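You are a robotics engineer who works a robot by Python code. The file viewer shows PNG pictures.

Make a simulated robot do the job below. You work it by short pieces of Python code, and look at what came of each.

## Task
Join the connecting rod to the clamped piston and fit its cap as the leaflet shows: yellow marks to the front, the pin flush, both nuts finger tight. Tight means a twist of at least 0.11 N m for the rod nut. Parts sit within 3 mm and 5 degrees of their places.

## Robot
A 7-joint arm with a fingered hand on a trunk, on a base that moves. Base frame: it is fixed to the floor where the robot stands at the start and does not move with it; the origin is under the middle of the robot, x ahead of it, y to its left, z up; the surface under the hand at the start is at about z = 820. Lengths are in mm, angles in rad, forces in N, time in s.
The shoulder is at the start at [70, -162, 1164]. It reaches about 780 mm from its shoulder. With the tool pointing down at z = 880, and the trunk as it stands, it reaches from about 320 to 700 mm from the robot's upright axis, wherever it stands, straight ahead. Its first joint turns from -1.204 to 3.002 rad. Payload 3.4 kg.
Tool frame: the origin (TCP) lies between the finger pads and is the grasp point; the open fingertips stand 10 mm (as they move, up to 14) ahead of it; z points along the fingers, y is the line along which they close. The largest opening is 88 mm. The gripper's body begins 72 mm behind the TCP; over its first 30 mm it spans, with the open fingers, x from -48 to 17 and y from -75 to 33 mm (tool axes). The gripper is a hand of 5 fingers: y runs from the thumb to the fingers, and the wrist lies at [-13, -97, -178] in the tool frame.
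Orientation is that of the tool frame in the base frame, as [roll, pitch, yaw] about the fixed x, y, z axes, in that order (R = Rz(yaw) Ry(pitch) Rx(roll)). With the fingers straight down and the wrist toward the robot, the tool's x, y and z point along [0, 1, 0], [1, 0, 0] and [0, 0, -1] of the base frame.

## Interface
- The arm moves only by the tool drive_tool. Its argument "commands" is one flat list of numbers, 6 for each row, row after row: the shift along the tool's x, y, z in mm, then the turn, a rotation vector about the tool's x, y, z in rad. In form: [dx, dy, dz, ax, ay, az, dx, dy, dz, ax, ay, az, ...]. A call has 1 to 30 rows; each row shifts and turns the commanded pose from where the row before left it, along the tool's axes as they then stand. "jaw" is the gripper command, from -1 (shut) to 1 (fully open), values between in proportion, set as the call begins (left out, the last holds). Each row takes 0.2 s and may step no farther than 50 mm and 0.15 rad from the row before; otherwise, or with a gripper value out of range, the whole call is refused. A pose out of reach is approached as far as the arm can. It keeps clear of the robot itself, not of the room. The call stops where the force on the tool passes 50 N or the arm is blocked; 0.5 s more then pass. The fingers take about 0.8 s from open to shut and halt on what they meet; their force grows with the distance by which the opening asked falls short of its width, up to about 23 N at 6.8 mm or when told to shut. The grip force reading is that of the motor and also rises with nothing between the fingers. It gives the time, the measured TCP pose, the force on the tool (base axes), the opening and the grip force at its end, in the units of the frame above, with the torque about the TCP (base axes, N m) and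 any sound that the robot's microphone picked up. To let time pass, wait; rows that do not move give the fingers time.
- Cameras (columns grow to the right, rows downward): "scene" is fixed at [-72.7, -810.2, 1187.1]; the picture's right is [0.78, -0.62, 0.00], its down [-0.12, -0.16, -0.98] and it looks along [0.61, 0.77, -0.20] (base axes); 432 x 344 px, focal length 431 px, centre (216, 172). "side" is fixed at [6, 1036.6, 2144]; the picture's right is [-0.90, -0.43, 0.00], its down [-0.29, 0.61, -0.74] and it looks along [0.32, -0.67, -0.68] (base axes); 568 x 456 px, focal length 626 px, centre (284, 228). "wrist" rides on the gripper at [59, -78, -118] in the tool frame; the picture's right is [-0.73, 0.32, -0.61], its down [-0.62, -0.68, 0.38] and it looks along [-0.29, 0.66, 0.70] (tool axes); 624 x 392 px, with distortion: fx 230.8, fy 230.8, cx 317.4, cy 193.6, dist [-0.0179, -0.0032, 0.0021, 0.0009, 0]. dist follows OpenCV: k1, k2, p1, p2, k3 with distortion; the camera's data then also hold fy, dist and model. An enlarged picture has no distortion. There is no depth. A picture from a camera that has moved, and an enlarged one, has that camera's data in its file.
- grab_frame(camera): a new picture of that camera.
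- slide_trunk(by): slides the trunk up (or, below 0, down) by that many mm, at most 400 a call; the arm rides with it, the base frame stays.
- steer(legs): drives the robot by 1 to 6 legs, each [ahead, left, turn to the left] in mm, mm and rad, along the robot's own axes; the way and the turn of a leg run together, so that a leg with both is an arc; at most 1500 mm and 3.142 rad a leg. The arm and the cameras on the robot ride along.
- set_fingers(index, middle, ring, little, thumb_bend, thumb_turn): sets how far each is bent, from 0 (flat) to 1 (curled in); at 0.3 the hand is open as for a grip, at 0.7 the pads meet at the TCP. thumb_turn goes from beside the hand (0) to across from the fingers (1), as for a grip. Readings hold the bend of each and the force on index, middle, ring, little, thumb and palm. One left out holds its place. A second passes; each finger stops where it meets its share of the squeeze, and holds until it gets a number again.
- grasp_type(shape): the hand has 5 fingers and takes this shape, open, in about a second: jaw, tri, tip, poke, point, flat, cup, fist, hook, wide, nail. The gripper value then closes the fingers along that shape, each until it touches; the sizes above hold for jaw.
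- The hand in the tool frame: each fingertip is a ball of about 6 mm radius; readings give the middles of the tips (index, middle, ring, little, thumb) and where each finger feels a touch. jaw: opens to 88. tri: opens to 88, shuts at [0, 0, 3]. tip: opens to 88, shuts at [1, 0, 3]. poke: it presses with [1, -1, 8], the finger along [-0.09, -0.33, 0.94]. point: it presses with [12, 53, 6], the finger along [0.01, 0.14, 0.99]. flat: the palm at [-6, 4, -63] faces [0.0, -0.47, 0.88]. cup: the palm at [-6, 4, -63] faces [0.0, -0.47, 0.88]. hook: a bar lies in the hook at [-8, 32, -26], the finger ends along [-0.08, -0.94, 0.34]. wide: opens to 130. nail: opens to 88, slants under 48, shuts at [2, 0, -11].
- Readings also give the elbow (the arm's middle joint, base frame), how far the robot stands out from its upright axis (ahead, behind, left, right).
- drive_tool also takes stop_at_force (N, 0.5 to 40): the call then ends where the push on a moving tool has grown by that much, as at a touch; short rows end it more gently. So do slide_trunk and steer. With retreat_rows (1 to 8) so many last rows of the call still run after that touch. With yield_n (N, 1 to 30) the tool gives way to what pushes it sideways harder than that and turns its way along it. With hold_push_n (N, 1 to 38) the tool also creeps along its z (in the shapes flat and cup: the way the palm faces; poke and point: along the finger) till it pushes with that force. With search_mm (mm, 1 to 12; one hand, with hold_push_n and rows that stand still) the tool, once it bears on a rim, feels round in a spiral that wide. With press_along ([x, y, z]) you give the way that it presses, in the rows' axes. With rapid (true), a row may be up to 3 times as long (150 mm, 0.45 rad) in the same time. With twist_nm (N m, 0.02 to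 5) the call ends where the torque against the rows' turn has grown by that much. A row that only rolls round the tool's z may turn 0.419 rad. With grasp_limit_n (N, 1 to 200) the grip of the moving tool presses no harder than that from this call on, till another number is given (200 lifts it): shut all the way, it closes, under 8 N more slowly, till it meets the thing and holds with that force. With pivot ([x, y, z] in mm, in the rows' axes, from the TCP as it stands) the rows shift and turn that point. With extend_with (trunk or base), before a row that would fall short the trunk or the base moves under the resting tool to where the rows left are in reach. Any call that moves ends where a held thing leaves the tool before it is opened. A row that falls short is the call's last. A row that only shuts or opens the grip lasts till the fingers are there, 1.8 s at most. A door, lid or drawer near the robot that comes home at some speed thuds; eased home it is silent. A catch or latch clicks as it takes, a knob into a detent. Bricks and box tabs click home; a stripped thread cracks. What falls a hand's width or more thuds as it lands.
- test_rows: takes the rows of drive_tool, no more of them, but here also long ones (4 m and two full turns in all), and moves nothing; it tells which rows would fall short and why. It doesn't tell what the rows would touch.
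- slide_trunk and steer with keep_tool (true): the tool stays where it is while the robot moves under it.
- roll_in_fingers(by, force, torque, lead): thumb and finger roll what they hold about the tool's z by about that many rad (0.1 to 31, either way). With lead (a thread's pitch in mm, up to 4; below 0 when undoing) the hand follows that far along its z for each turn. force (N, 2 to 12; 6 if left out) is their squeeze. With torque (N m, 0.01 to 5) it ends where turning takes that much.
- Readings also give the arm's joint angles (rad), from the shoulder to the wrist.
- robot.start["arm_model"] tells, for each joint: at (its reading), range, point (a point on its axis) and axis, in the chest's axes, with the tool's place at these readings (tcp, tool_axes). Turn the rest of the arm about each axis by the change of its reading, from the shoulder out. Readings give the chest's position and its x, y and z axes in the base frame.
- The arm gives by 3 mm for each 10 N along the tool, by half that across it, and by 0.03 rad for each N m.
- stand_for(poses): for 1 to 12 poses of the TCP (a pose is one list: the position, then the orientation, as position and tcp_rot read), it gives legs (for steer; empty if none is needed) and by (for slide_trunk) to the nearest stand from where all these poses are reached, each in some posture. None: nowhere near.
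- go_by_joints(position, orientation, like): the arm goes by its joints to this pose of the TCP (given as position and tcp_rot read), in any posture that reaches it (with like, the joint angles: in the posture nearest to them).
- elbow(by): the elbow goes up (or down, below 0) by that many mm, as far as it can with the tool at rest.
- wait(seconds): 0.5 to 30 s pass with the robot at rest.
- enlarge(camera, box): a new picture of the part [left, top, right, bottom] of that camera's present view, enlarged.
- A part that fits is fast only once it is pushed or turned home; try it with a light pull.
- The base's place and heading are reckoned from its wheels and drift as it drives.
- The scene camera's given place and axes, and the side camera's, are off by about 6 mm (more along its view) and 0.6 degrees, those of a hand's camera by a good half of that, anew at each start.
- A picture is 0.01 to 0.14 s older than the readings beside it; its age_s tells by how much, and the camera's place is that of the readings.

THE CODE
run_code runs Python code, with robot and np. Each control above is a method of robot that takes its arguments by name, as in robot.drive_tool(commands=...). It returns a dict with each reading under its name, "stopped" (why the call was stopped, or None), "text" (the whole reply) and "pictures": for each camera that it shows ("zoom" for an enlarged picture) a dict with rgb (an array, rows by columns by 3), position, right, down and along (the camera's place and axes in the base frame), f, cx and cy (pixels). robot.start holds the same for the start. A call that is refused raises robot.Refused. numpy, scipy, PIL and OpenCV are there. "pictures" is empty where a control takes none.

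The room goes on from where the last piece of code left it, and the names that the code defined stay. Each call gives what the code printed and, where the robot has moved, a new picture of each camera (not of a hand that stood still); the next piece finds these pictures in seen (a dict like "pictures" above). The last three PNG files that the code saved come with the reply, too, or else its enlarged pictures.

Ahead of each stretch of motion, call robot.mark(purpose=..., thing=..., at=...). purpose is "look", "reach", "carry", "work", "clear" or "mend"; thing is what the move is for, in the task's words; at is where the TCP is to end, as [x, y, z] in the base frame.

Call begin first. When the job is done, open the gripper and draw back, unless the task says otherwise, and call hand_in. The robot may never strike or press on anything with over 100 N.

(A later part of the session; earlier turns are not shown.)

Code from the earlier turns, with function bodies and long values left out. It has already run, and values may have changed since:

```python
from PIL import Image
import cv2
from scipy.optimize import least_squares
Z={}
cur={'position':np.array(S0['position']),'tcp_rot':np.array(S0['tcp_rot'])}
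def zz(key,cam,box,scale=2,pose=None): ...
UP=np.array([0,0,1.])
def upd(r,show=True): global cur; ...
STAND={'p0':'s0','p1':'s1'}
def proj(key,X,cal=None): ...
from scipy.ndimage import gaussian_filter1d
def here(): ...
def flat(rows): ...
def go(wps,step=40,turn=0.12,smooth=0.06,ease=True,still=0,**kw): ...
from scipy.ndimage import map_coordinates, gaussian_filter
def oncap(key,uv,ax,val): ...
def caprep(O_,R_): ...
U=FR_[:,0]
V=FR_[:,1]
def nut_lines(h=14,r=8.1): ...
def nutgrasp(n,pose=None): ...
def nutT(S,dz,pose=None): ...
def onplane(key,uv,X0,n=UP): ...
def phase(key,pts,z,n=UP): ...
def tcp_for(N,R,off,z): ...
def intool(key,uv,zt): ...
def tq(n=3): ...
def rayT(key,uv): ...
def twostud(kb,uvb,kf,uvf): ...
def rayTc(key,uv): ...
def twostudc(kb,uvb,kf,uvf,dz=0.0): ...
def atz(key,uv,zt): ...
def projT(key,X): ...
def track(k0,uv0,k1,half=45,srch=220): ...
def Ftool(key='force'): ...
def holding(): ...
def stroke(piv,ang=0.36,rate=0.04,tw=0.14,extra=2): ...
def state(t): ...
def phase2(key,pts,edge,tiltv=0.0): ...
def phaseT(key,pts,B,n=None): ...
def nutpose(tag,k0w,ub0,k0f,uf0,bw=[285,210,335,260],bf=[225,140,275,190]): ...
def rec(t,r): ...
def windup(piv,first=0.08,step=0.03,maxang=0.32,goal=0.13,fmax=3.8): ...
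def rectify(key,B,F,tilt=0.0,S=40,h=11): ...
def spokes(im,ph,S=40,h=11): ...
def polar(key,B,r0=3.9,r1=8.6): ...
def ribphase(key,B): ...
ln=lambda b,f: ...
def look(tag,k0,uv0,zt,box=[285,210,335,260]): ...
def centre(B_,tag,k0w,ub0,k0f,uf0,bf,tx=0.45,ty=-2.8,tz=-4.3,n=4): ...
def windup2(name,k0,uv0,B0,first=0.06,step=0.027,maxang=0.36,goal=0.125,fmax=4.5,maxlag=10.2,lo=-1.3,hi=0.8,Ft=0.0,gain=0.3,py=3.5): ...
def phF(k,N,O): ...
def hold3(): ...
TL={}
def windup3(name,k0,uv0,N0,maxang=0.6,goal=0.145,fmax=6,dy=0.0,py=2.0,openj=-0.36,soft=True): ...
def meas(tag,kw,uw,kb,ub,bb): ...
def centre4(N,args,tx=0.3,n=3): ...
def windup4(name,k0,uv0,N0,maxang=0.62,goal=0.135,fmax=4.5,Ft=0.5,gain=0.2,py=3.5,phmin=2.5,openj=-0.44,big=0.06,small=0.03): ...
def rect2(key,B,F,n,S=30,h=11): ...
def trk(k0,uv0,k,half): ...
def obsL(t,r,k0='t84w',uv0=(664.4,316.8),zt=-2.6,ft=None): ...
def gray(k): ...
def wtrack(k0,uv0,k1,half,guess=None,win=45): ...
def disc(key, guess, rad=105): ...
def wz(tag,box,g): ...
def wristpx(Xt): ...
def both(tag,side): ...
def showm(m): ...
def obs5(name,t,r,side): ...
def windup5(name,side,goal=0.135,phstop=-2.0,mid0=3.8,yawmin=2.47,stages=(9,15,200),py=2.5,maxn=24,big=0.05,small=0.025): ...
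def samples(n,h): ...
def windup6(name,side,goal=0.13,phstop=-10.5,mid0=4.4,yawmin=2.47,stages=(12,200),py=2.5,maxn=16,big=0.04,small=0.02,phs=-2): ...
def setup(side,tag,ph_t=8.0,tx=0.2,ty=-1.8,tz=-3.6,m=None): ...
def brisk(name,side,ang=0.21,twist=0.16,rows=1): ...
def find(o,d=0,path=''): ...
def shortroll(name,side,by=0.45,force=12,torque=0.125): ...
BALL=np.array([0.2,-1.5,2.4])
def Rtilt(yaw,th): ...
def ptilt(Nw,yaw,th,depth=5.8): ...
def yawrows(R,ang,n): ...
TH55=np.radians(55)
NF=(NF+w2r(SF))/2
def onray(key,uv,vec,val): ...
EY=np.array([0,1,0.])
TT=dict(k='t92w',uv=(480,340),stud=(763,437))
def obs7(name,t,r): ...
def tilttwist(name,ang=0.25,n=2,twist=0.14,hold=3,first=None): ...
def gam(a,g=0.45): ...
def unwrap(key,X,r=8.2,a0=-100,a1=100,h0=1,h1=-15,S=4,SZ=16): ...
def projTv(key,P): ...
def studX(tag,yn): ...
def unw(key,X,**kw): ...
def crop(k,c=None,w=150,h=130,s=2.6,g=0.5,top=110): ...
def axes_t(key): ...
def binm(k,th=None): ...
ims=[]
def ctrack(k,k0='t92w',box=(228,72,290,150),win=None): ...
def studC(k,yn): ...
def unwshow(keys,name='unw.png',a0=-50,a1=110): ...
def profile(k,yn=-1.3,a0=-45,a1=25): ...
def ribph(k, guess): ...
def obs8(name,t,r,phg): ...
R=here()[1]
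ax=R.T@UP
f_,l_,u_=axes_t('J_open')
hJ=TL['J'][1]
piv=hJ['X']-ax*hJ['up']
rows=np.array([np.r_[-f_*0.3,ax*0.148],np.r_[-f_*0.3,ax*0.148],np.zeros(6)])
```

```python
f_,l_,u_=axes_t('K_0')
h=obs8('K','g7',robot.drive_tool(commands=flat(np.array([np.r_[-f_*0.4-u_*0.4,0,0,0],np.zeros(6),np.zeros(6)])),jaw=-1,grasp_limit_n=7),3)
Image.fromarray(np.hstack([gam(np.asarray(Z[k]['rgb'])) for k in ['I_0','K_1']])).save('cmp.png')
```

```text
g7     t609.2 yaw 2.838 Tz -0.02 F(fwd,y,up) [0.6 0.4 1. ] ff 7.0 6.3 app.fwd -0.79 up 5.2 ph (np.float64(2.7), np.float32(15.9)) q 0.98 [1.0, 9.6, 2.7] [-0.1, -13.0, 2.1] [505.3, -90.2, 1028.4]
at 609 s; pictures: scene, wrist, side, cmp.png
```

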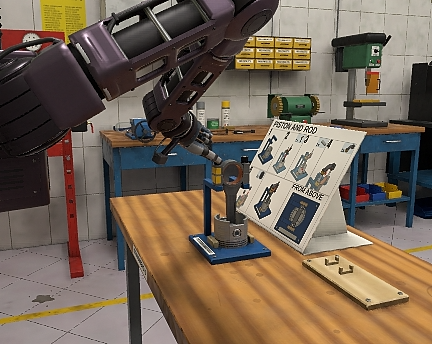

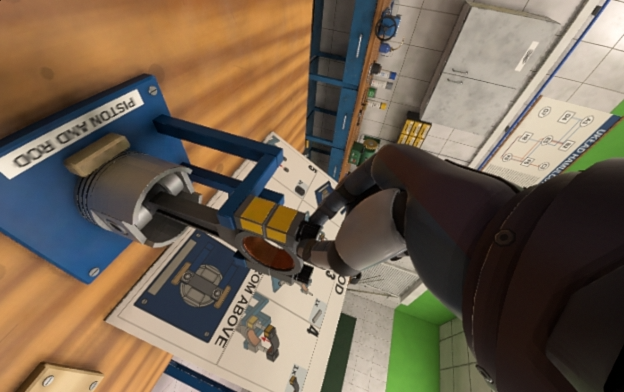

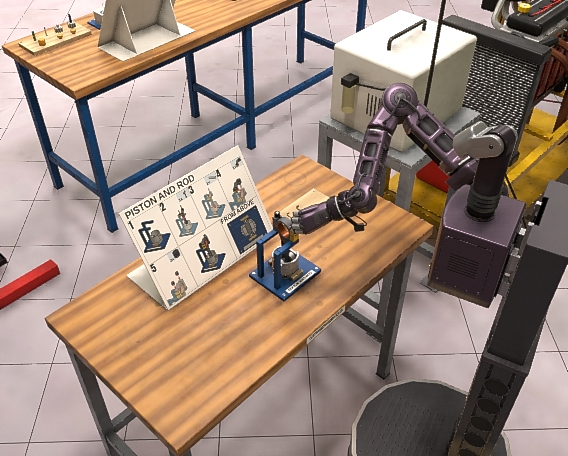

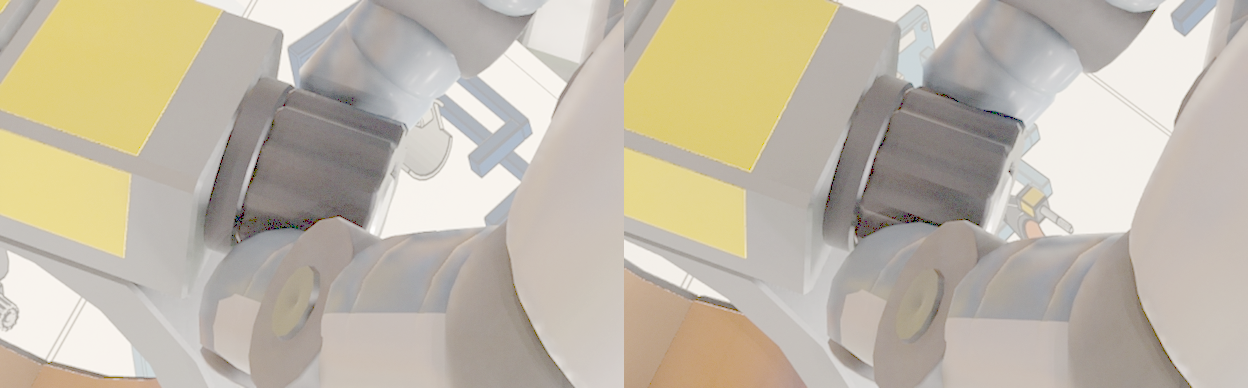

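```python
def twist8(name,ang,back=0.0,side=0.0,ns=2):
    H=TL[name]; h=H[-1]; f_,l_,u_=axes_t(h['tag']); piv=h['X']-u_*h['up']
    n=int(np.ceil(ang/0.149)); rows=np.array([np.r_[(-f_*back+l_*side)/n,-u_*ang/n]]*n)
    h=obs8(name,'twist',robot.drive_tool(commands=flat(rows),pivot=[float(x) for x in piv],twist_nm=0.3),h['ph']-np.degrees(ang)*0.85); tz=[h['Tz']]
    for i in range(ns):
        if abs(h['F'][0])>4 or min(h['ff'])<12 or abs(h['fwd']+0.6)>2.2: return h,None
        h=obs8(name,'hold',robot.wait(seconds=0.5),h['ph']); tz.append(h['Tz'])
    return h,np.mean(tz)
def open8(name):
    tp=cur['fingertips']
    if tp[0][1]-tp[4][1]>15: return obs8(name,'opened',robot.drive_tool(commands=[0,0,-0.05,0,0,0]*3,jaw=-0.42,stop_at_force=10),TL[name][-1]['ph'])
    print('LOST')
def seq(name,n=8):
    ims=[np.asarray(Z[g['tag']]['rgb'])[:,130:530] for g in TL[name][-n:]]
    while len(ims)%4: ims.append(ims[0]*0)
    Image.fromarray(np.vstack([np.hstack([gam(i,0.6) for i in ims[i:i+4]]) for i in range(0,len(ims),4)])).save('seq.png')
h=obs8('K','g200',robot.drive_tool(commands=[0]*18,jaw=-1,grasp_limit_n=200),2.7)
if min(h['ff'])>15 and abs(h['F'][0])<3:
    h,T=twist8('K',0.11,back=0.7); print('mean',T)
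    if T is not None and T<0.14 and abs(h['F'][0])<2.5 and h['ph']>-5:
        h,T=twist8('K',0.04,back=0.1*h['F'][0]); print('mean',T)
    if T is None or abs(h['F'][0])>3: open8('K')
else: open8('K')
seq('K')
```

```text
g200   t610.3 yaw 2.841 Tz -0.02 F(fwd,y,up) [-2.7 -0.2  0.9] ff 20.3 20.8 app.fwd 2.16 up 5.1 ph (np.float64(1.6), np.float32(14.5)) q 0.97 [1.1, 9.2, 2.9] [2.0, -10.4, 1.3] [504.3, -89.1, 1029.2] 
twist  t610.9 yaw 2.729 Tz -0.08 F(fwd,y,up) [-4.4 -0.9  0.1] ff 23.3 17.5 app.fwd -2.38 up 2.9 ph (np.float64(0.1), np.float32(1.4)) q 0.80 [1.3, 3.8, 0.3] [2.1, -7.6, 0.5] [502.2, -88.0, 1029.3] 
mean None
LOST
at 611 s; pictures: scene, wrist, side, seq.png
```

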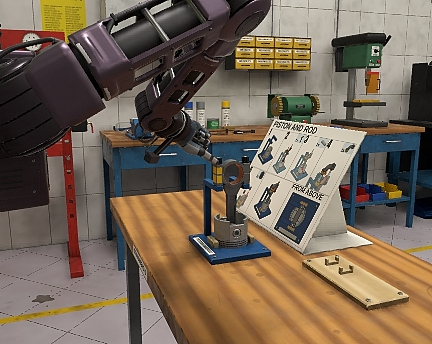

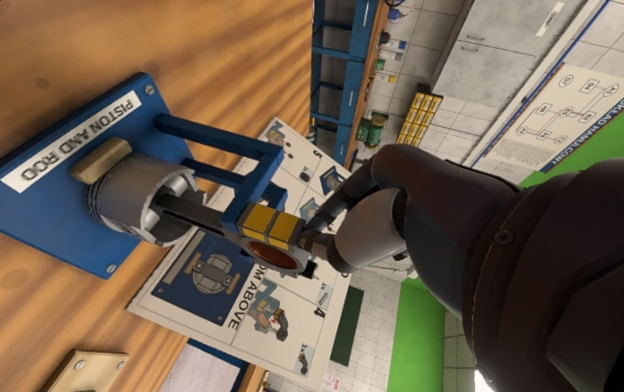

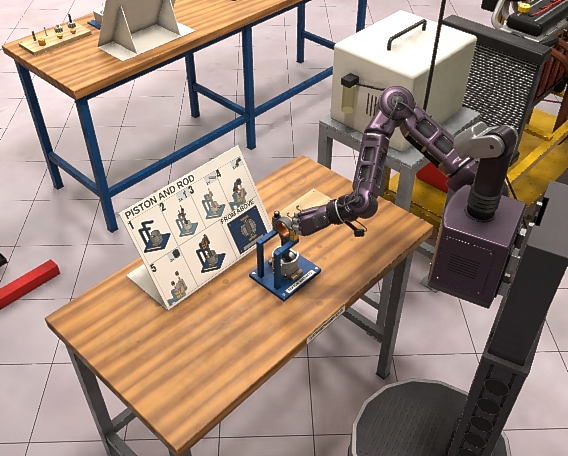

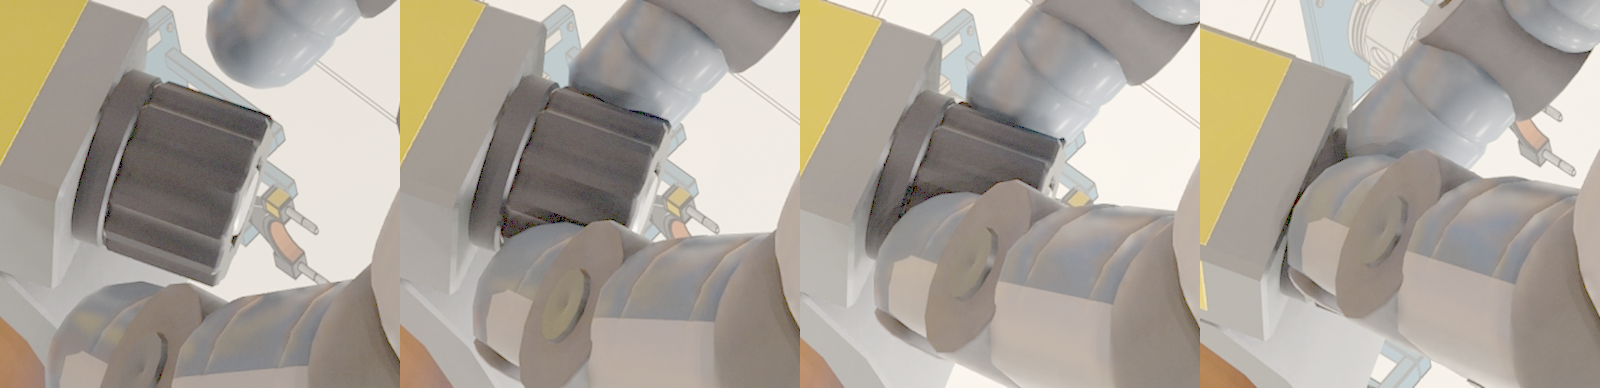

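```python
STAND['p95']='s2'
zz('b95s','scene',[205,140,262,195],3,'p95'); zz('b95d','side',[262,195,312,250],2,'p95')
print(cur['text'])
```

```text
clock: 610.9
position: [502.2, -88.0, 1029.3]
tcp_rot: [-3.129, 0.961, 2.729]
force: [-4.4, 1.0, 0.1]
wrist_torque: [0.07, -0.08, -0.08]
gripper_width: 7.0
finger_force: 23.4
shape: tip
bend: [0.72, 1.0, 1.0, 1.0, 0.65, 1.0]
finger forces: [23.3, 0.0, 0.1, 0.0, 17.5, 0.0]
fingertips: [[1.3, 3.8, 0.3], [-7.0, -2.0, -48.6], [-21.6, -3.9, -55.3], [-30.7, -4.1, -58.1], [2.1, -7.6, 0.5]]
touch: [[3.1, 4.0, 5.9], -, -, -, [-2.6, -9.7, 6.4]]
joint angles: [2.1, 0.232, -2.189, 2.244, 0.475, -1.166, 0.965]
elbow: [344.1, -329.2, 1300.1]
joints allow a turn about the tool's z of: [0.349, -0.698]
trunk travel left (down, up): [-647.0, 293.0]
robot x, y, heading: [9.6, -99.9, -0.051]
stands out: [499.0, 261.0, 261.0, 283.0]
chest position: [11.2, -99.6, 1159.3]
chest axes: [[0.9987, -0.0518, 0.0007], [0.0518, 0.9987, -0.0002], [-0.0007, 0.0003, 1.0]]
at 611 s; pictures: b95s.png, b95d.png
```

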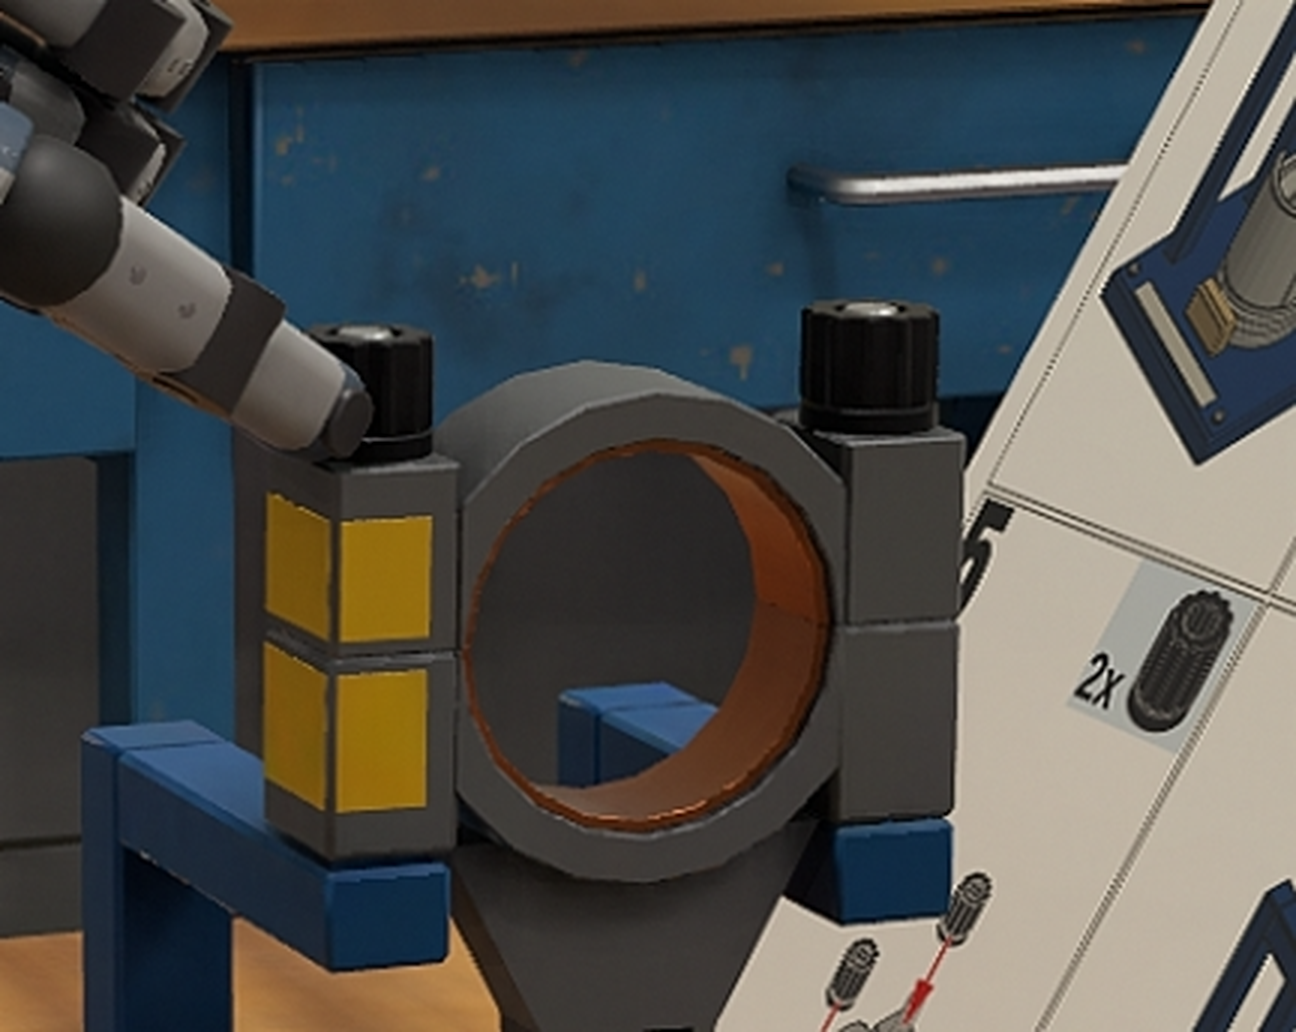

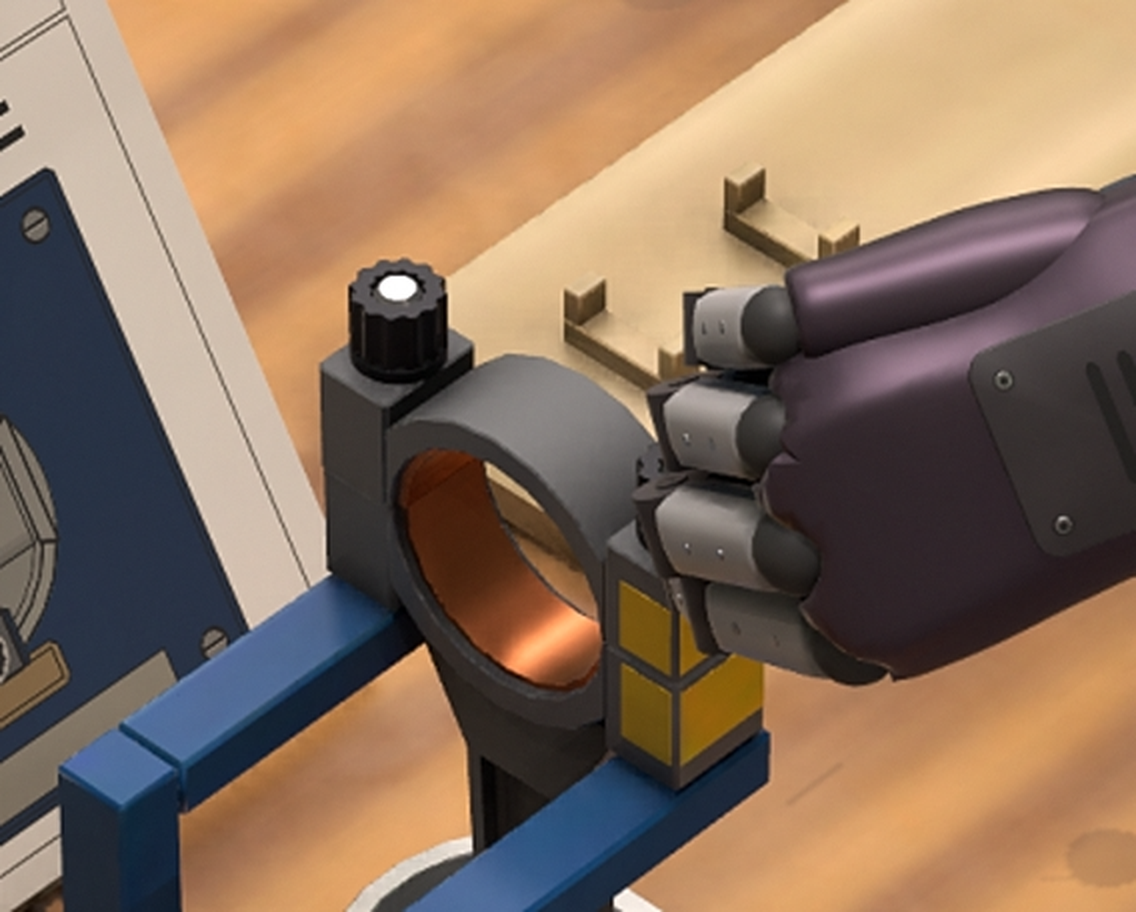

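```python
robot.mark(purpose='mend',thing='second rod nut',at=[496,-86,1030])
f_,l_,u_=axes_t('K_3')
upd(robot.drive_tool(commands=flat(np.array([np.r_[-f_*4+u_*0.5,0,0,0],np.r_[-f_*4+u_*0.5,0,0,0]])),grasp_limit_n=7))
upd(robot.drive_tool(commands=flat(np.array([np.r_[0,0,0,u_*0.05]]*3)),jaw=-0.42,stop_at_force=6)); state('open')
STAND['p96']='s2'
zz('b96s','scene',[205,140,262,195],3,'p96'); zz('b96d','side',[262,195,312,250],2,'p96')
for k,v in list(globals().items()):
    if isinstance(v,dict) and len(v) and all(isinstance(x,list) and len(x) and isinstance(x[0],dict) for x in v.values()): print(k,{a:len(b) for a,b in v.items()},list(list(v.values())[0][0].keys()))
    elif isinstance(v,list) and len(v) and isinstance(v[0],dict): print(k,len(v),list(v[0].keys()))
```

```text
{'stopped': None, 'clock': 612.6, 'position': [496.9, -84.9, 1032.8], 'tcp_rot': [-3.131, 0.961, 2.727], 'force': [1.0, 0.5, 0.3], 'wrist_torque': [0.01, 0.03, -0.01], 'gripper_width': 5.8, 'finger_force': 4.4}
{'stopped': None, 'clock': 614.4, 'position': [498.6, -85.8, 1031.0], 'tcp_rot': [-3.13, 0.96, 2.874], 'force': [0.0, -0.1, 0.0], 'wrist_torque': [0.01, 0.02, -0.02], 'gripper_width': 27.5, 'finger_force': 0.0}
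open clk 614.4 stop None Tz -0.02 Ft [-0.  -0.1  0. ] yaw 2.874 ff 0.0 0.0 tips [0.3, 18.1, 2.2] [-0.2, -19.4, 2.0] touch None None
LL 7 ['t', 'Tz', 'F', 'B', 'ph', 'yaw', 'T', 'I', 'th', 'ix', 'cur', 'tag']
at 614 s; pictures: scene, wrist, side, b96s.png, b96d.png
```

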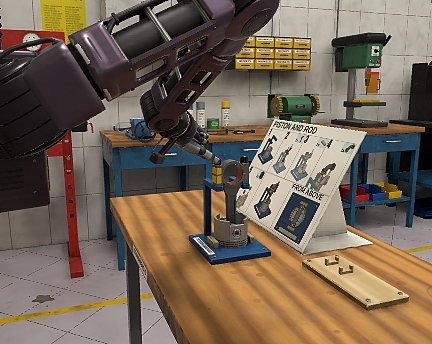

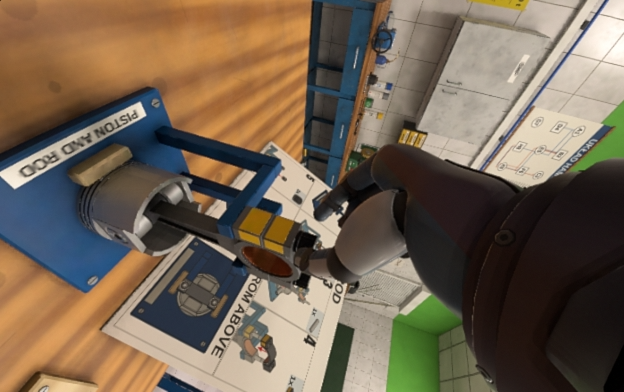

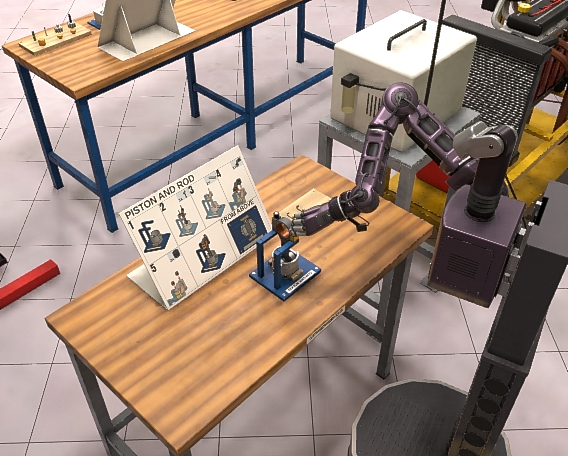

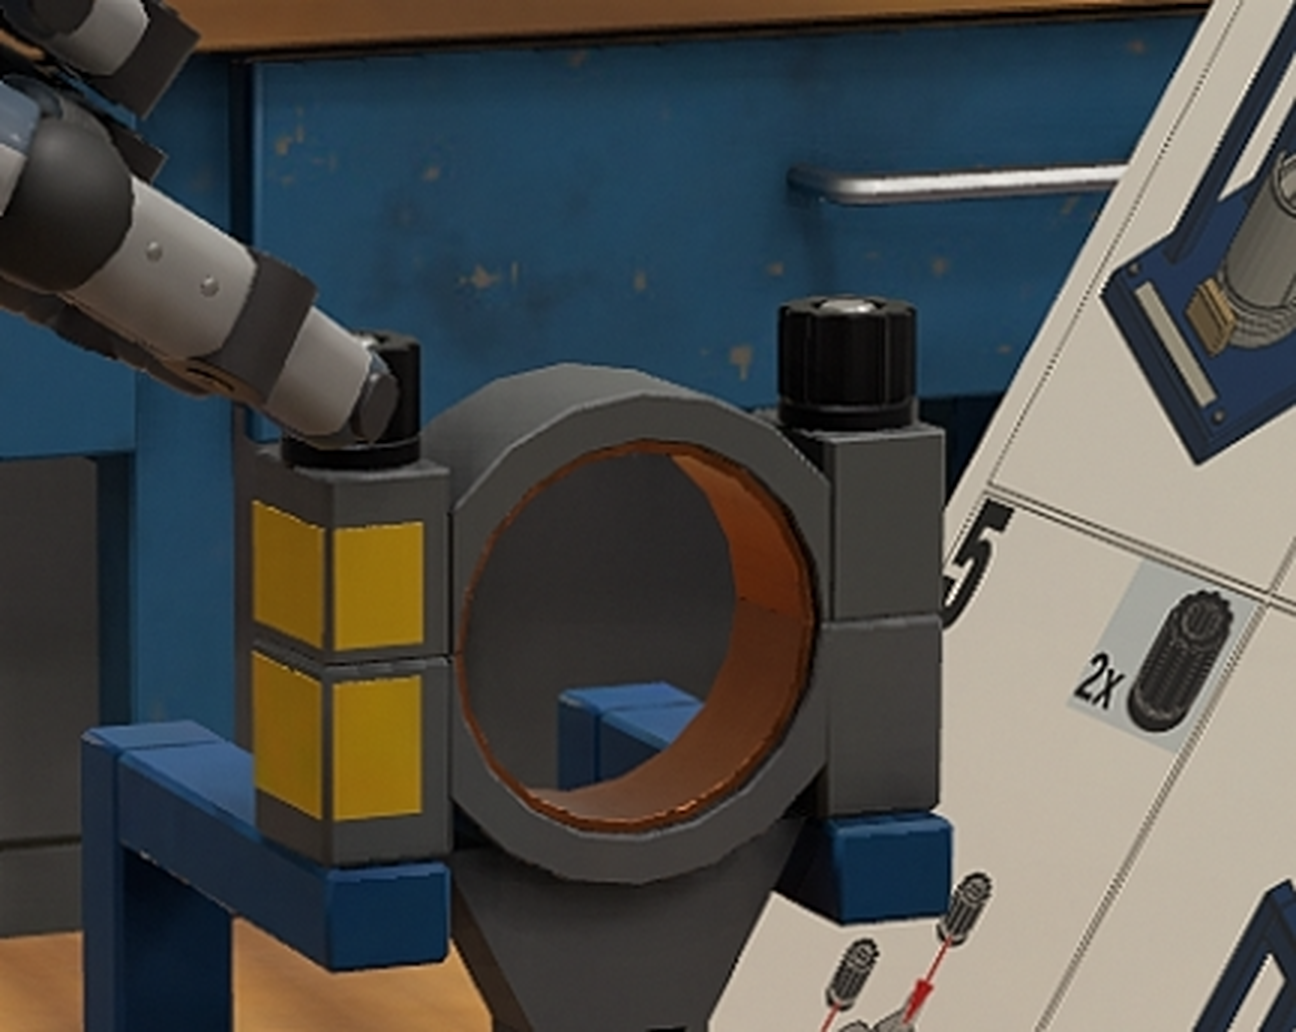

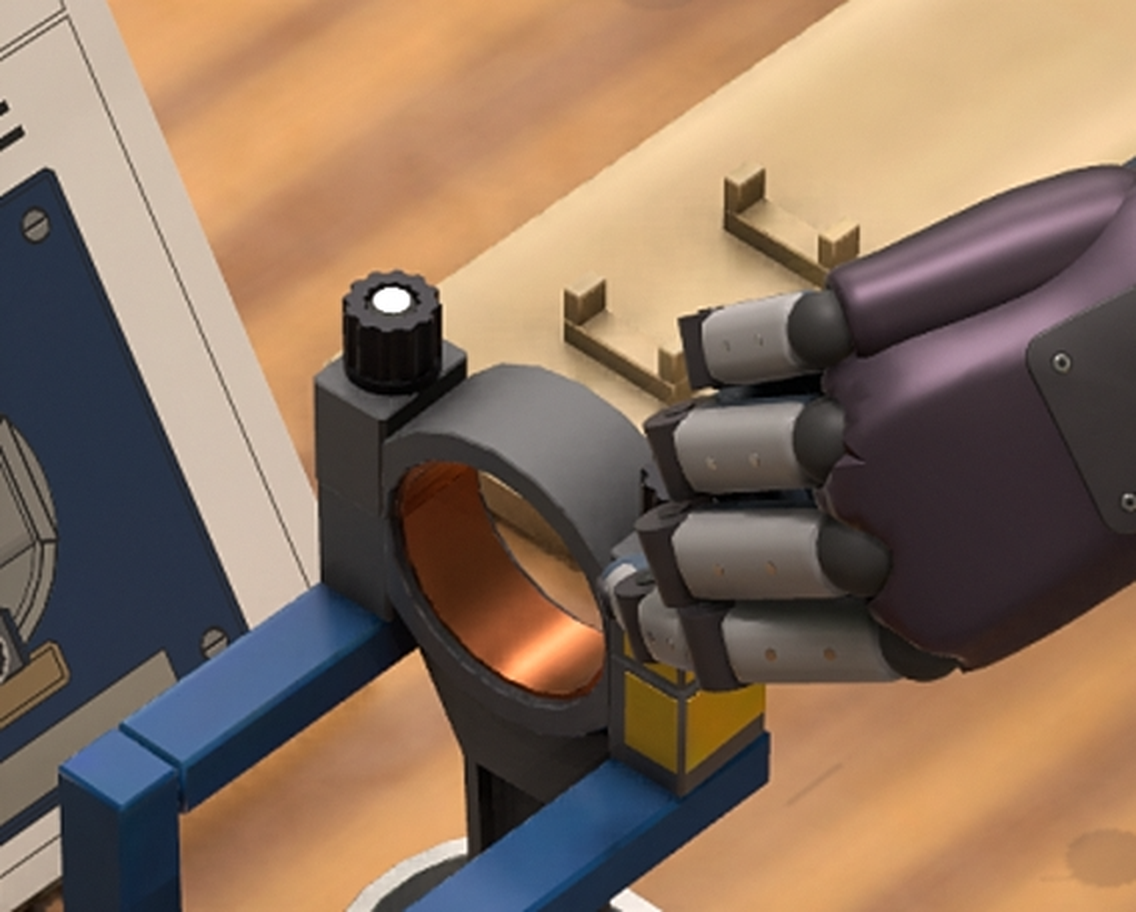

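```python
ks=list(Z.keys()); print(len(ks)); print(' '.join(ks[-330:]))
for n,H in TL.items():
    print(n)
    for h in H:
        if isinstance(h,dict): print('  ',h.get('t'),h.get('tag'),h['cur']['clock'] if 'cur' in h else '', 'yaw %.3f'%h['yaw'],'Tz',h['Tz'],'ph',np.round(h['ph'],1) if 'ph' in h else None,'F',np.round(h['F'],1) if 'F' in h else None,h.get('ff'))
```

```text
363
w6_rod w7_rod sc7 sd7 sc7a sc7b w7_fix sd7b sd8b sc8b w8 sc9 w9 sc9a sc10 sd10 w10 w11_fix w11_tray w12 sc12 w13 sc13 w14 sc14 sd14 w15 sc15 sc16 w17 sd17 w18 sd18 w18b sc18 w19b sc19 w20 sc20 sc20b sc21 sc22 w22 w23 sc23 w24 sc24 sd24 sc24b sd24b w24b sc25b sd25b sc26 sc27 sd27 w28 sc28 sd28 w29 sc29 sd29 w30 sc30 sd30 n31s n31d n31w n32s n32d n33s n33d n34s n34d n35s n35d n36s n36d n37s n37d n37w n38d n38w n39d n39s n39w n40d n40w m1 m2 m3 m4 m5 m6 m7 m8 m9 n42d n42s n42w n43d n43s n43w n43d2 n43s2 n43w2 n44d n44w n45d n45s n45w m10 m11 m12 n47s n47d n47w n47f n48w n48f n49w n49f n49d n50w n50f n50d n51d n51s n51w n52w n52f n53w n53f n53d n54w n54f n55w n55f n56w n56f n57w n57f n57d n58w n58f n58d n59w n59f n59d n60w n60f n60d n61w n61f n62w n62f A_0 A_1 A_2 A_3 n63w n63f n64w n64f B_0 B_1 B_2 B_3 B_4 B_5 n65w n65f n65s t66s t66d o66s o66d t67s t67d t67w t68s t68d t68w t69w t70s t70d t70w t71s t71d t71w t72s t72d t73s t73d t73w t74s t74d t74w t75s t75d t75w t75b t75z t76s t76d t76w t76b t77s t77d t77w t77b t77x C_0 C_1 C_2 t78s t78d t78w t79s t79d t79p _t t80w t80b t81w t81b t82w t82b t83s t83d t83w t83v t83b t84w t84b t85w t85b L_0 L_1 t86s t86d L_2 L_3 L_4 L_5 L_6 e0 e0o e1 e1o e2 e2o E_0 E_0o E_1 E_1o E_2 E_2o E_3 E_3o E_4 E_4o E_5 E_5o E_6 E_6o E_7 E_7o E_8 E_8o E_open E_openo f0 f0o F_0 F_0o F_1 F_1o F_2 F_2o F_open F_openo g0 g0o G_0 G_0o G_1 G_1o G_2 G_2o G_open G_openo h0 h0o h1 h1o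 t90s t90d t90w t90b t91s t91d t91w t92s t92w I_0 t93s I_1 I_2 I_3 I_4 I_5 I_open b93s b93d J_0 J_pre J_1 J_2 J_open b94s b94d K_0 K_1 K_2 K_3 b95s b95d b96s b96d
C
   soft None 493.3 yaw 3.082 Tz -0.04 ph 7.8 F [ 0.1 -0.2  0.2] None
   hard None 494.1 yaw 3.080 Tz -0.05 ph 4.9 F [-3.4 -1.4 -0.5] None
   turn 0.07 None 495.0 yaw 3.016 Tz 0.02 ph 10.4 F [ -0.9 -11.1   0.2] None
D
E
   g9 E_0 522.7 yaw 2.954 Tz 0.0 ph 7.4 F [-0.2 -0.7 -0.6] (8.0, 7.7)
   g15 E_1 523.5 yaw 2.954 Tz -0.03 ph 6.9 F [ 0.1 -0.  -0.4] (13.5, 13.6)
   g200 E_2 524.0 yaw 2.954 Tz 0.0 ph 7.2 F [ 0.2 -0.4 -0. ] (20.9, 21.0)
   0.050 E_3 525.2 yaw 2.906 Tz -0.01 ph 3.6 F [0.4 1.3 0.2] (22.5, 21.5)
   0.100 E_4 526.0 yaw 2.860 Tz 0.04 ph 0.3 F [1.7 1.9 0. ] (23.1, 21.7)
   0.125 E_5 526.4 yaw 2.833 Tz -0.01 ph -0.9 F [ 1.5 -0.4  0.7] (22.5, 22.1)
   0.150 E_6 526.9 yaw 2.808 Tz 0.08 ph -0.7 F [-0.  -0.6  0.4] (22.7, 22.4)
   0.175 E_7 527.6 yaw 2.785 Tz 0.03 ph -1.2 F [-0.3  0.3  0.1] (22.8, 22.7)
   0.200 E_8 528.3 yaw 2.762 Tz 0.1 ph -2.6 F [-0.7  1.2  0.2] (24.2, 23.6)
F
   g12 F_0 531.2 yaw 2.758 Tz 0.01 ph -2.7 F [ 0.1 -1.3 -0.3] (5.3, 5.7)
   g200 F_1 532.1 yaw 2.758 Tz -0.06 ph -2.4 F [ 0.5 -0.5  0.3] (9.5, 10.8)
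   0.040 F_2 533.1 yaw 2.721 Tz -0.03 ph -0.4 F [ 3.6 -0.2  0.2] (20.5, 20.5)
G
   g9 G_0 539.4 yaw 2.936 Tz 0.04 ph 6.3 F [-1.4 -2.4  0.9] (7.6, 9.0)
   g200 G_1 540.2 yaw 2.936 Tz -0.04 ph 6.2 F [-1.6 -1.8  0.5] (21.7, 23.4)
   brisk G_2 540.9 yaw 2.730 Tz 0.02 ph -4.3 F [-0.3  0.3 -0.4] (22.6, 22.7)
I
   g7 I_0 595.5 yaw 3.001 Tz -0.02 ph None F [ 0.3 -2.3  0.2] (6.1, 8.0)
   g200 I_1 596.4 yaw 3.001 Tz 0.03 ph None F [ 1.2 -1.5  0. ] (21.3, 22.4)
   twist I_2 597.2 yaw 2.755 Tz 0.1 ph None F [0.4 1.7 1.6] (24.4, 22.8)
   hold I_3 597.7 yaw 2.752 Tz 0.12 ph None F [-0.5  2.   0.5] (24.5, 22.5)
   hold I_4 598.2 yaw 2.752 Tz 0.12 ph None F [ 0.4  2.4 -0.1] (25.0, 22.7)
   hold I_5 598.7 yaw 2.752 Tz 0.13 ph None F [0.3 2.4 0.4] (25.0, 22.9)
J
   g7 J_0 602.8 yaw 2.825 Tz 0.02 ph None F [1.1 0.2 0.6] (6.9, 7.1)
   g200 J_1 603.7 yaw 2.825 Tz 0.05 ph None F [ 1.3 -0.  -0.2] (21.0, 21.4)
   twist J_2 604.5 yaw 2.541 Tz 0.1 ph None F [ 4.9  0.9 -0.1] (21.4, 20.7)
K
   open K_0 607.7 yaw 2.843 Tz 0.02 ph 3.4 F [ 0.6 -0.6  0.8] (0.0, 0.1)
   g7 K_1 609.2 yaw 2.838 Tz -0.02 ph 2.7 F [0.6 0.4 1. ] (7.0, 6.3)
   g200 K_2 610.3 yaw 2.841 Tz -0.02 ph 1.6 F [-2.7 -0.2  0.9] (20.3, 20.8)
   twist K_3 610.9 yaw 2.729 Tz -0.08 ph 0.1 F [-4.4 -0.9  0.1] (23.3, 17.5)
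at 614 s; pictures: none, as the robot has not moved
```

```python
def ycorners(k):
    a=np.asarray(Z[k]['rgb']).astype(np.float32); y=(a[...,0]+a[...,1])/2-a[...,2]; y=y/(a.sum(2)/3+10)
    m=(cv2.GaussianBlur(y,(0,0),1)>0.6).astype(np.uint8); m[:,300:]=0; m[330:]=0
    n,lab,st,ce=cv2.connectedComponentsWithStats(m); out=[]
    for i in np.argsort(-st[1:,4])[:2]+1:
        c=cv2.findContours((lab==i).astype(np.uint8),cv2.RETR_EXTERNAL,cv2.CHAIN_APPROX_NONE)[0][0]
        p=cv2.approxPolyDP(c,4,True)[:,0]; out.append((ce[i][1],c[:,0],p))
    out.sort(key=lambda o:o[0]); res=[]
    for _,c,p in out:
        L=[]
        for j in range(len(p)):
            a0,a1=p[j].astype(float),p[(j+1)%len(p)].astype(float); d=a1-a0; ln_=np.linalg.norm(d); d/=ln_; nrm=np.array([-d[1],d[0]])
            pts=[]
            for s in np.arange(6,ln_-6,2):
                q=a0+d*s; t=np.arange(-5,5.01,0.25); v=map_coordinates(y,[q[1]+t*nrm[1],q[0]+t*nrm[0]],order=1,mode='nearest'); g=np.abs(np.gradient(gaussian_filter1d(v,3)))
                pts.append(q+nrm*(t*g**3).sum()/((g**3).sum()+1e-12))
            if len(pts)<3: L.append((a0,d)); continue
            pts=np.array(pts); mu=pts.mean(0); L.append((mu,np.linalg.svd(pts-mu)[2][0]))
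        cs=[]
        for j in range(len(p)):
            if p[j][0]<3 or p[j][1]<3: continue
            (m0,d0),(m1,d1)=L[j-1],L[j]; s=np.linalg.solve(np.c_[d0,-d1],m1-m0); cs.append(m0+d0*s[0])
        res.append(np.array(cs))
    return res
YC={}
for k in ['t92w','I_0','I_1','I_2','I_5','I_open','J_pre','J_1','J_2','J_open','K_0','K_1','K_2']:
    try:
        YC[k]=ycorners(k); print(k,[c.round(1).tolist() for c in YC[k]])
    except Exception as e: print(k,e)
```

```text
t92w [[[135.8, 162.1], [221.7, 15.6]], [[122.6, 263.2], [129.7, 179.5]]]
I_0 [[[135.9, 155.2], [221.8, 9.6]], [[122.6, 257.0], [129.9, 173.4]]]
I_1 [[[134.8, 158.3], [221.5, 12.6]], [[122.0, 260.0], [128.9, 175.7]]]
I_2 [[[132.3, 192.0], [221.3, 13.7]], [[130.4, 270.1], [126.6, 208.0]]]
I_5 [[[132.6, 189.9], [222.4, 12.3]], [[130.9, 268.7], [127.4, 206.0]]]
I_open [[[133.9, 186.2], [223.4, 9.5]], [[131.9, 264.6], [128.7, 202.5]]]
J_pre [[[219.8, 4.3], [130.4, 172.9]], [[125.1, 259.6], [124.8, 189.4]]]
J_1 [[[219.8, 5.8], [131.9, 170.9]], [[125.7, 258.2], [125.8, 187.5]]]
J_2 [[[124.8, 189.1]], [[70.3, 303.0], [72.0, 309.0], [73.7, 305.6], [158.2, 330.8], [218.0, 333.6], [218.0, 319.5], [183.6, 293.7], [103.0, 248.7], [92.6, 252.1]]]
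J_open [[[121.6, 201.5]], [[28.2, 227.2], [37.0, 243.0], [31.0, 246.0], [44.0, 255.0], [36.0, 259.0], [26.0, 250.0], [32.0, 260.0], [22.3, 283.4], [37.1, 274.5], [63.1, 296.9], [60.0, 296.0], [62.0, 302.0], [52.1, 304.8], [73.8, 313.0], [66.3, 309.0], [129.9, 329.7], [185.0, 331.2], [197.3, 312.6], [110.5, 262.9]]]
K_0 [[[128.3, 164.7]], [[123.2, 251.3], [122.7, 181.1]]]
K_1 [[[125.3, 171.2], [212.9, 7.6]], [[120.6, 257.7], [119.4, 187.6]]]
K_2 [[[122.5, 187.8], [210.9, 19.9]], [[118.6, 270.9], [116.4, 203.9]]]
at 614 s; pictures: none, as the robot has not moved
```

```python
def getP(k):
    f,s=YC[k]; f=f[np.argsort(-f[:,1])]; s=s[np.argsort(-s[:,1])]
    P={1:f[0],3:s[0],4:s[1]}
    if len(f)>1: P[2]=f[1]
    return P
KS=['t92w','I_0','I_1','I_2','I_5','I_open','J_pre','J_1','K_0','K_1','K_2']
def model(k,x,g):
    f_,l_,u_=axes_t(k); c,s=np.cos(x[3]),np.sin(x[3]); eu=c*f_+s*l_; ev=-s*f_+c*l_; a,b,zt=g; O=x[:3]
    P={1:O-8*eu-a*ev+zt*u_,2:O-8*eu+a*ev+zt*u_,3:O+b*eu-10.3*ev+zt*u_,4:O-b*eu-10.3*ev+zt*u_}
    return P,O
def resid(z):
    g=z[:3]; r=[]
    for i,k in enumerate(KS):
        x=z[5+4*i:9+4*i]; P,O=model(k,x,g); ob=getP(k)
        for j in ob: r+=list((projT(k,P[j])[0]/2-0.5-ob[j])/0.5)
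        r+=list((projT(k,O)[0]/2-(np.array(TT['stud'])/2+CT[k]+z[3:5]))/1.0)
        r.append((x[1]+1.3)/0.7)
    return np.array(r+[z[3]/5,z[4]/5])
CT={k:ctrack(k)[0] for k in KS}
z0=np.r_[8.5,6.3,-21,0,0,np.concatenate([np.r_[studC(k,-1.3)[0],2.83-Z[k]['tcp'][1].shape[0]*0-np.arctan2(Z[k]['tcp'][1][1,0],Z[k]['tcp'][1][0,0])%(2*np.pi)] for k in KS])]
s=least_squares(resid,z0); print(s.x[:5].round(2),'rms',np.sqrt((s.fun**2).mean()))
PH={'t92w':9,'I_0':8,'I_1':8,'I_2':-1,'I_5':-1,'I_open':-1,'J_pre':4,'J_1':2,'K_0':3,'K_1':3,'K_2':2}
ref=None
for i,k in enumerate(KS):
    x=s.x[5+4*i:9+4*i]; f_,l_,u_=axes_t(k); yaw=np.arctan2(Z[k]['tcp'][1][1,0],Z[k]['tcp'][1][0,0])%(2*np.pi); ph=ribph(k,PH[k])[0]
    print('%-7s fwd %.2f y %.2f up %.2f cap yaw in tool %.1f hand yaw %.1f rod yaw %.1f ph %.1f nut-cap %.1f'%(k,(x[:3]-BALL)@f_,x[1],(x[:3]-BALL)@u_,np.degrees(x[3]),np.degrees(yaw-2.83),np.degrees(x[3]+yaw-2.83),ph,-ph-np.degrees(x[3])))
```

```text
[ 10.27   5.4  -20.35  -0.98  -0.43] rms 2.6378847005997206
t92w    fwd 1.94 y -0.79 up 5.41 cap yaw in tool -11.4 hand yaw 10.0 rod yaw -1.4 ph 8.9 nut-cap 2.5
I_0     fwd 1.46 y -0.39 up 5.23 cap yaw in tool -11.4 hand yaw 9.8 rod yaw -1.6 ph 8.7 nut-cap 2.7
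I_1     fwd 1.49 y -0.54 up 5.25 cap yaw in tool -11.4 hand yaw 9.8 rod yaw -1.6 ph 8.0 nut-cap 3.4
I_2     fwd 0.87 y -0.76 up 6.16 cap yaw in tool 0.1 hand yaw -4.3 rod yaw -4.2 ph -1.4 nut-cap 1.3
I_5     fwd 0.53 y -0.47 up 6.43 cap yaw in tool 0.1 hand yaw -4.5 rod yaw -4.4 ph -1.8 nut-cap 1.7
I_open  fwd 1.09 y -0.46 up 6.42 cap yaw in tool -0.1 hand yaw -4.4 rod yaw -4.5 ph -2.0 nut-cap 2.1
J_pre   fwd 0.45 y -0.73 up 5.73 cap yaw in tool -3.8 hand yaw -0.1 rod yaw -3.9 ph 3.7 nut-cap 0.1
J_1     fwd 1.27 y 0.01 up 5.41 cap yaw in tool -4.4 hand yaw -0.3 rod yaw -4.7 ph 2.2 nut-cap 2.2
K_0     fwd 1.42 y 0.66 up 4.68 cap yaw in tool -3.7 hand yaw 0.7 rod yaw -3.0 ph 3.4 nut-cap 0.3
K_1     fwd 2.51 y 0.63 up 4.53 cap yaw in tool -4.0 hand yaw 0.5 rod yaw -3.5 ph 2.7 nut-cap 1.3
K_2     fwd 3.57 y -0.40 up 4.79 cap yaw in tool -3.0 hand yaw 0.6 rod yaw -2.4 ph 1.6 nut-cap 1.4
at 614 s; pictures: none, as the robot has not moved
```

```python
TL['M']=[]
h=obs8('M','look',None,1)
print(ctrack(h['tag']),h['X'])
STAND['p97']='s2'
for k in ['t91s','t92s','t93s','b93s','b94s','b96s']:
    print(k,Z[k]['cam'],np.asarray(Z[k]['rgb']).shape,Z[k]['cx'],Z[k]['cy'],Z[k]['f'],Z[k]['scale'])
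Image.fromarray(np.hstack([gam(np.asarray(Z[k]['rgb'])) for k in ['t92w','M_0']])).save('cmp.png')
```

```text
look   t614.4 yaw 2.874 Tz -0.02 F(fwd,y,up) [ 0.  -0.1  0. ] ff 0.0 0.0 app.fwd 14.71 up 4.5 ph (np.float64(2.5), np.float32(12.5)) q 0.90 [0.3, 18.1, 2.2] [-0.2, -19.4, 2.0] [498.6, -85.8, 1031.0] 
(array([-28.445,  72.973], dtype=float32), 0.9) [-11.921  -1.3    11.872]
t91s scene (344, 432, 3) 226.1 344.0 4356.6 3
t92s scene (344, 432, 3) 226.1 344.0 4356.6 3
t93s scene (344, 432, 3) 226.1 344.0 4356.6 3
b93s scene (344, 432, 3) 106.5 200.1 2693.2 3
b94s scene (344, 432, 3) 106.5 200.1 2693.2 3
b96s scene (344, 432, 3) 106.5 200.1 2693.2 3
at 614 s; pictures: cmp.png
```

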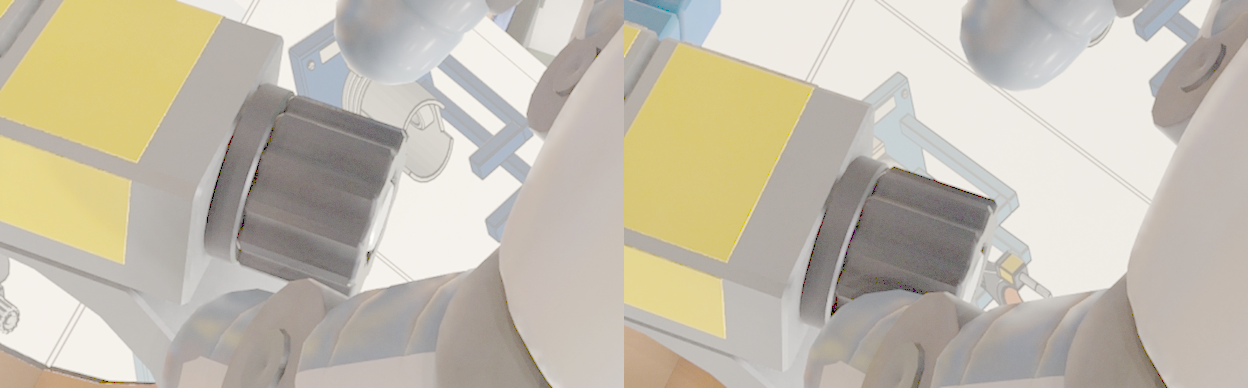

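```python
zz('t97s','scene',[195,138,235,172],3,'p97')
print(track('t92s',(560,800),'t97s',40,30) if False else '')
a=np.asarray(Z['t92s']['rgb']).astype(float); b=np.asarray(Z['t97s']['rgb']).astype(float)
def ymask(a): return ((a[...,0]+a[...,1])/2-a[...,2])/(a.sum(2)/3+10)>0.7
for nm in ['t91s','t92s','t97s']:
    m=ymask(np.asarray(Z[nm]['rgb']).astype(float)); m[:200]=0; m[:,:150]=0; ys,xs=np.nonzero(m[270:330]); print(nm,xs.min(),xs.max(),xs.mean().round(2))
print(TL['I'][0]['cur']['position'],Z['t92w']['tcp'][0])
```

```text
t91s 190 431 233.98
t92s 190 431 233.86
t97s 190 431 237.73
[505.9, -89.9, 1027.6] [ 505.6  -89.4 1027.5]
at 614 s; pictures: t97s.png
```

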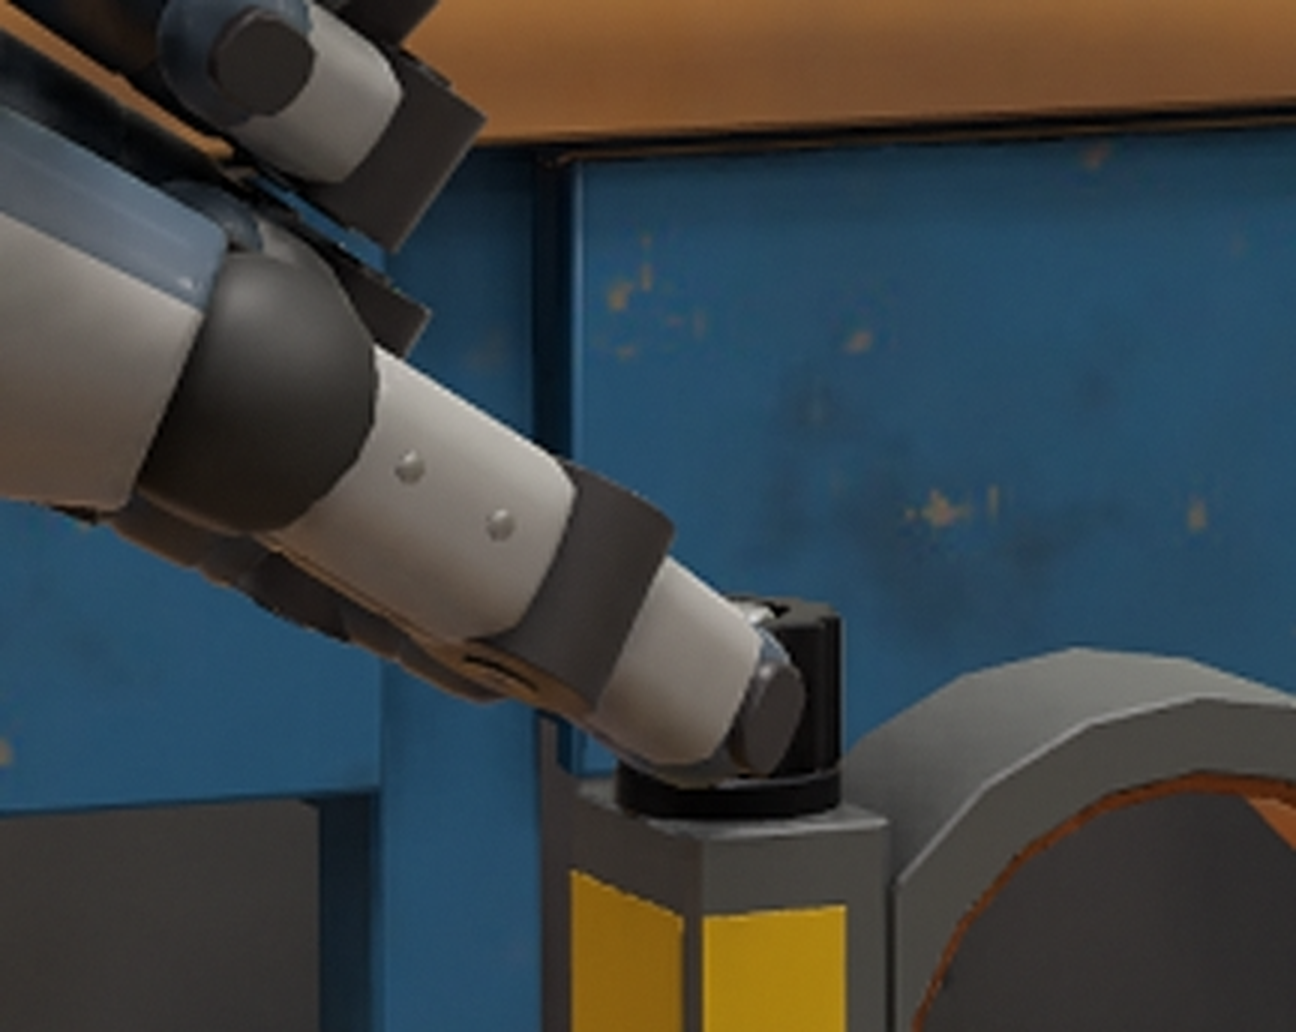

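```python
for nm in ['t91s','t92s','t93s','t97s']:
    m=ymask(np.asarray(Z[nm]['rgb']).astype(float))[310:335,150:320]; ys,xs=np.nonzero(m); print(nm,xs.min()+150,xs.max()+150,(xs.mean()+150).round(2))
def ymean(nm):
    m=ymask(np.asarray(Z[nm]['rgb']).astype(float))[310:335,150:320]; return np.nonzero(m)[1].mean()
pxV=(proj('t97s',NF+V)-proj('t97s',NF)).ravel()[0]/3; pxU=(proj('t97s',NF+U)-proj('t97s',NF)).ravel()[0]/3
dv=(ymean('t97s')-ymean('t92s'))/pxV; print('px per mm V,U',pxV,pxU,'dv',dv)
```

```text
t91s 190 277 234.14
t92s 190 277 234.19
t93s 190 277 234.09
t97s 190 281 236.32
px per mm V,U -1.683035646827534 4.358172696499271 dv -1.2653273147966015
at 614 s; pictures: none, as the robot has not moved
```

```python
robot.mark(purpose='work',thing='second rod nut',at=[506,-91,1028])
pI=np.array([505.8,-89.6,1027.6])-V*1.2+U*0.5
R1=Rtilt(3.005,TH55); R2=Rtilt(2.985,TH55)
go([(pI-U*3,R1),(pI,R2)],step=4,turn=0.08,still=1,stop_at_force=6)
h=obs8('M','open',None,9)
Image.fromarray(np.hstack([gam(np.asarray(Z[k]['rgb'])) for k in ['t92w',h['tag']]])).save('cmp.png')
```

```text
{'stopped': None, 'clock': 615.9, 'position': [506.5, -90.1, 1027.1], 'tcp_rot': [3.133, 0.961, 2.979], 'force': [-0.1, 0.5, -0.5], 'wrist_torque': [-0.02, -0.03, -0.01], 'gripper_width': 27.5, 'finger_force': 0.0}
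err [ 0.6  0.8 -0.5] [ 5. -2.  1.] q [2.094, 0.386, -2.258, 2.26, 0.23, -0.869, 0.88]
open   t615.9 yaw 2.979 Tz -0.01 F(fwd,y,up) [-0.2  0.5 -0.5] ff 0.1 0.0 app.fwd 0.58 up 8.5 ph (np.float64(8.2), np.float32(17.9)) q 0.99 [0.3, 18.1, 2.2] [-0.2, -19.4, 2.0] [506.5, -90.1, 1027.1]
at 616 s; pictures: scene, wrist, side, cmp.png
```

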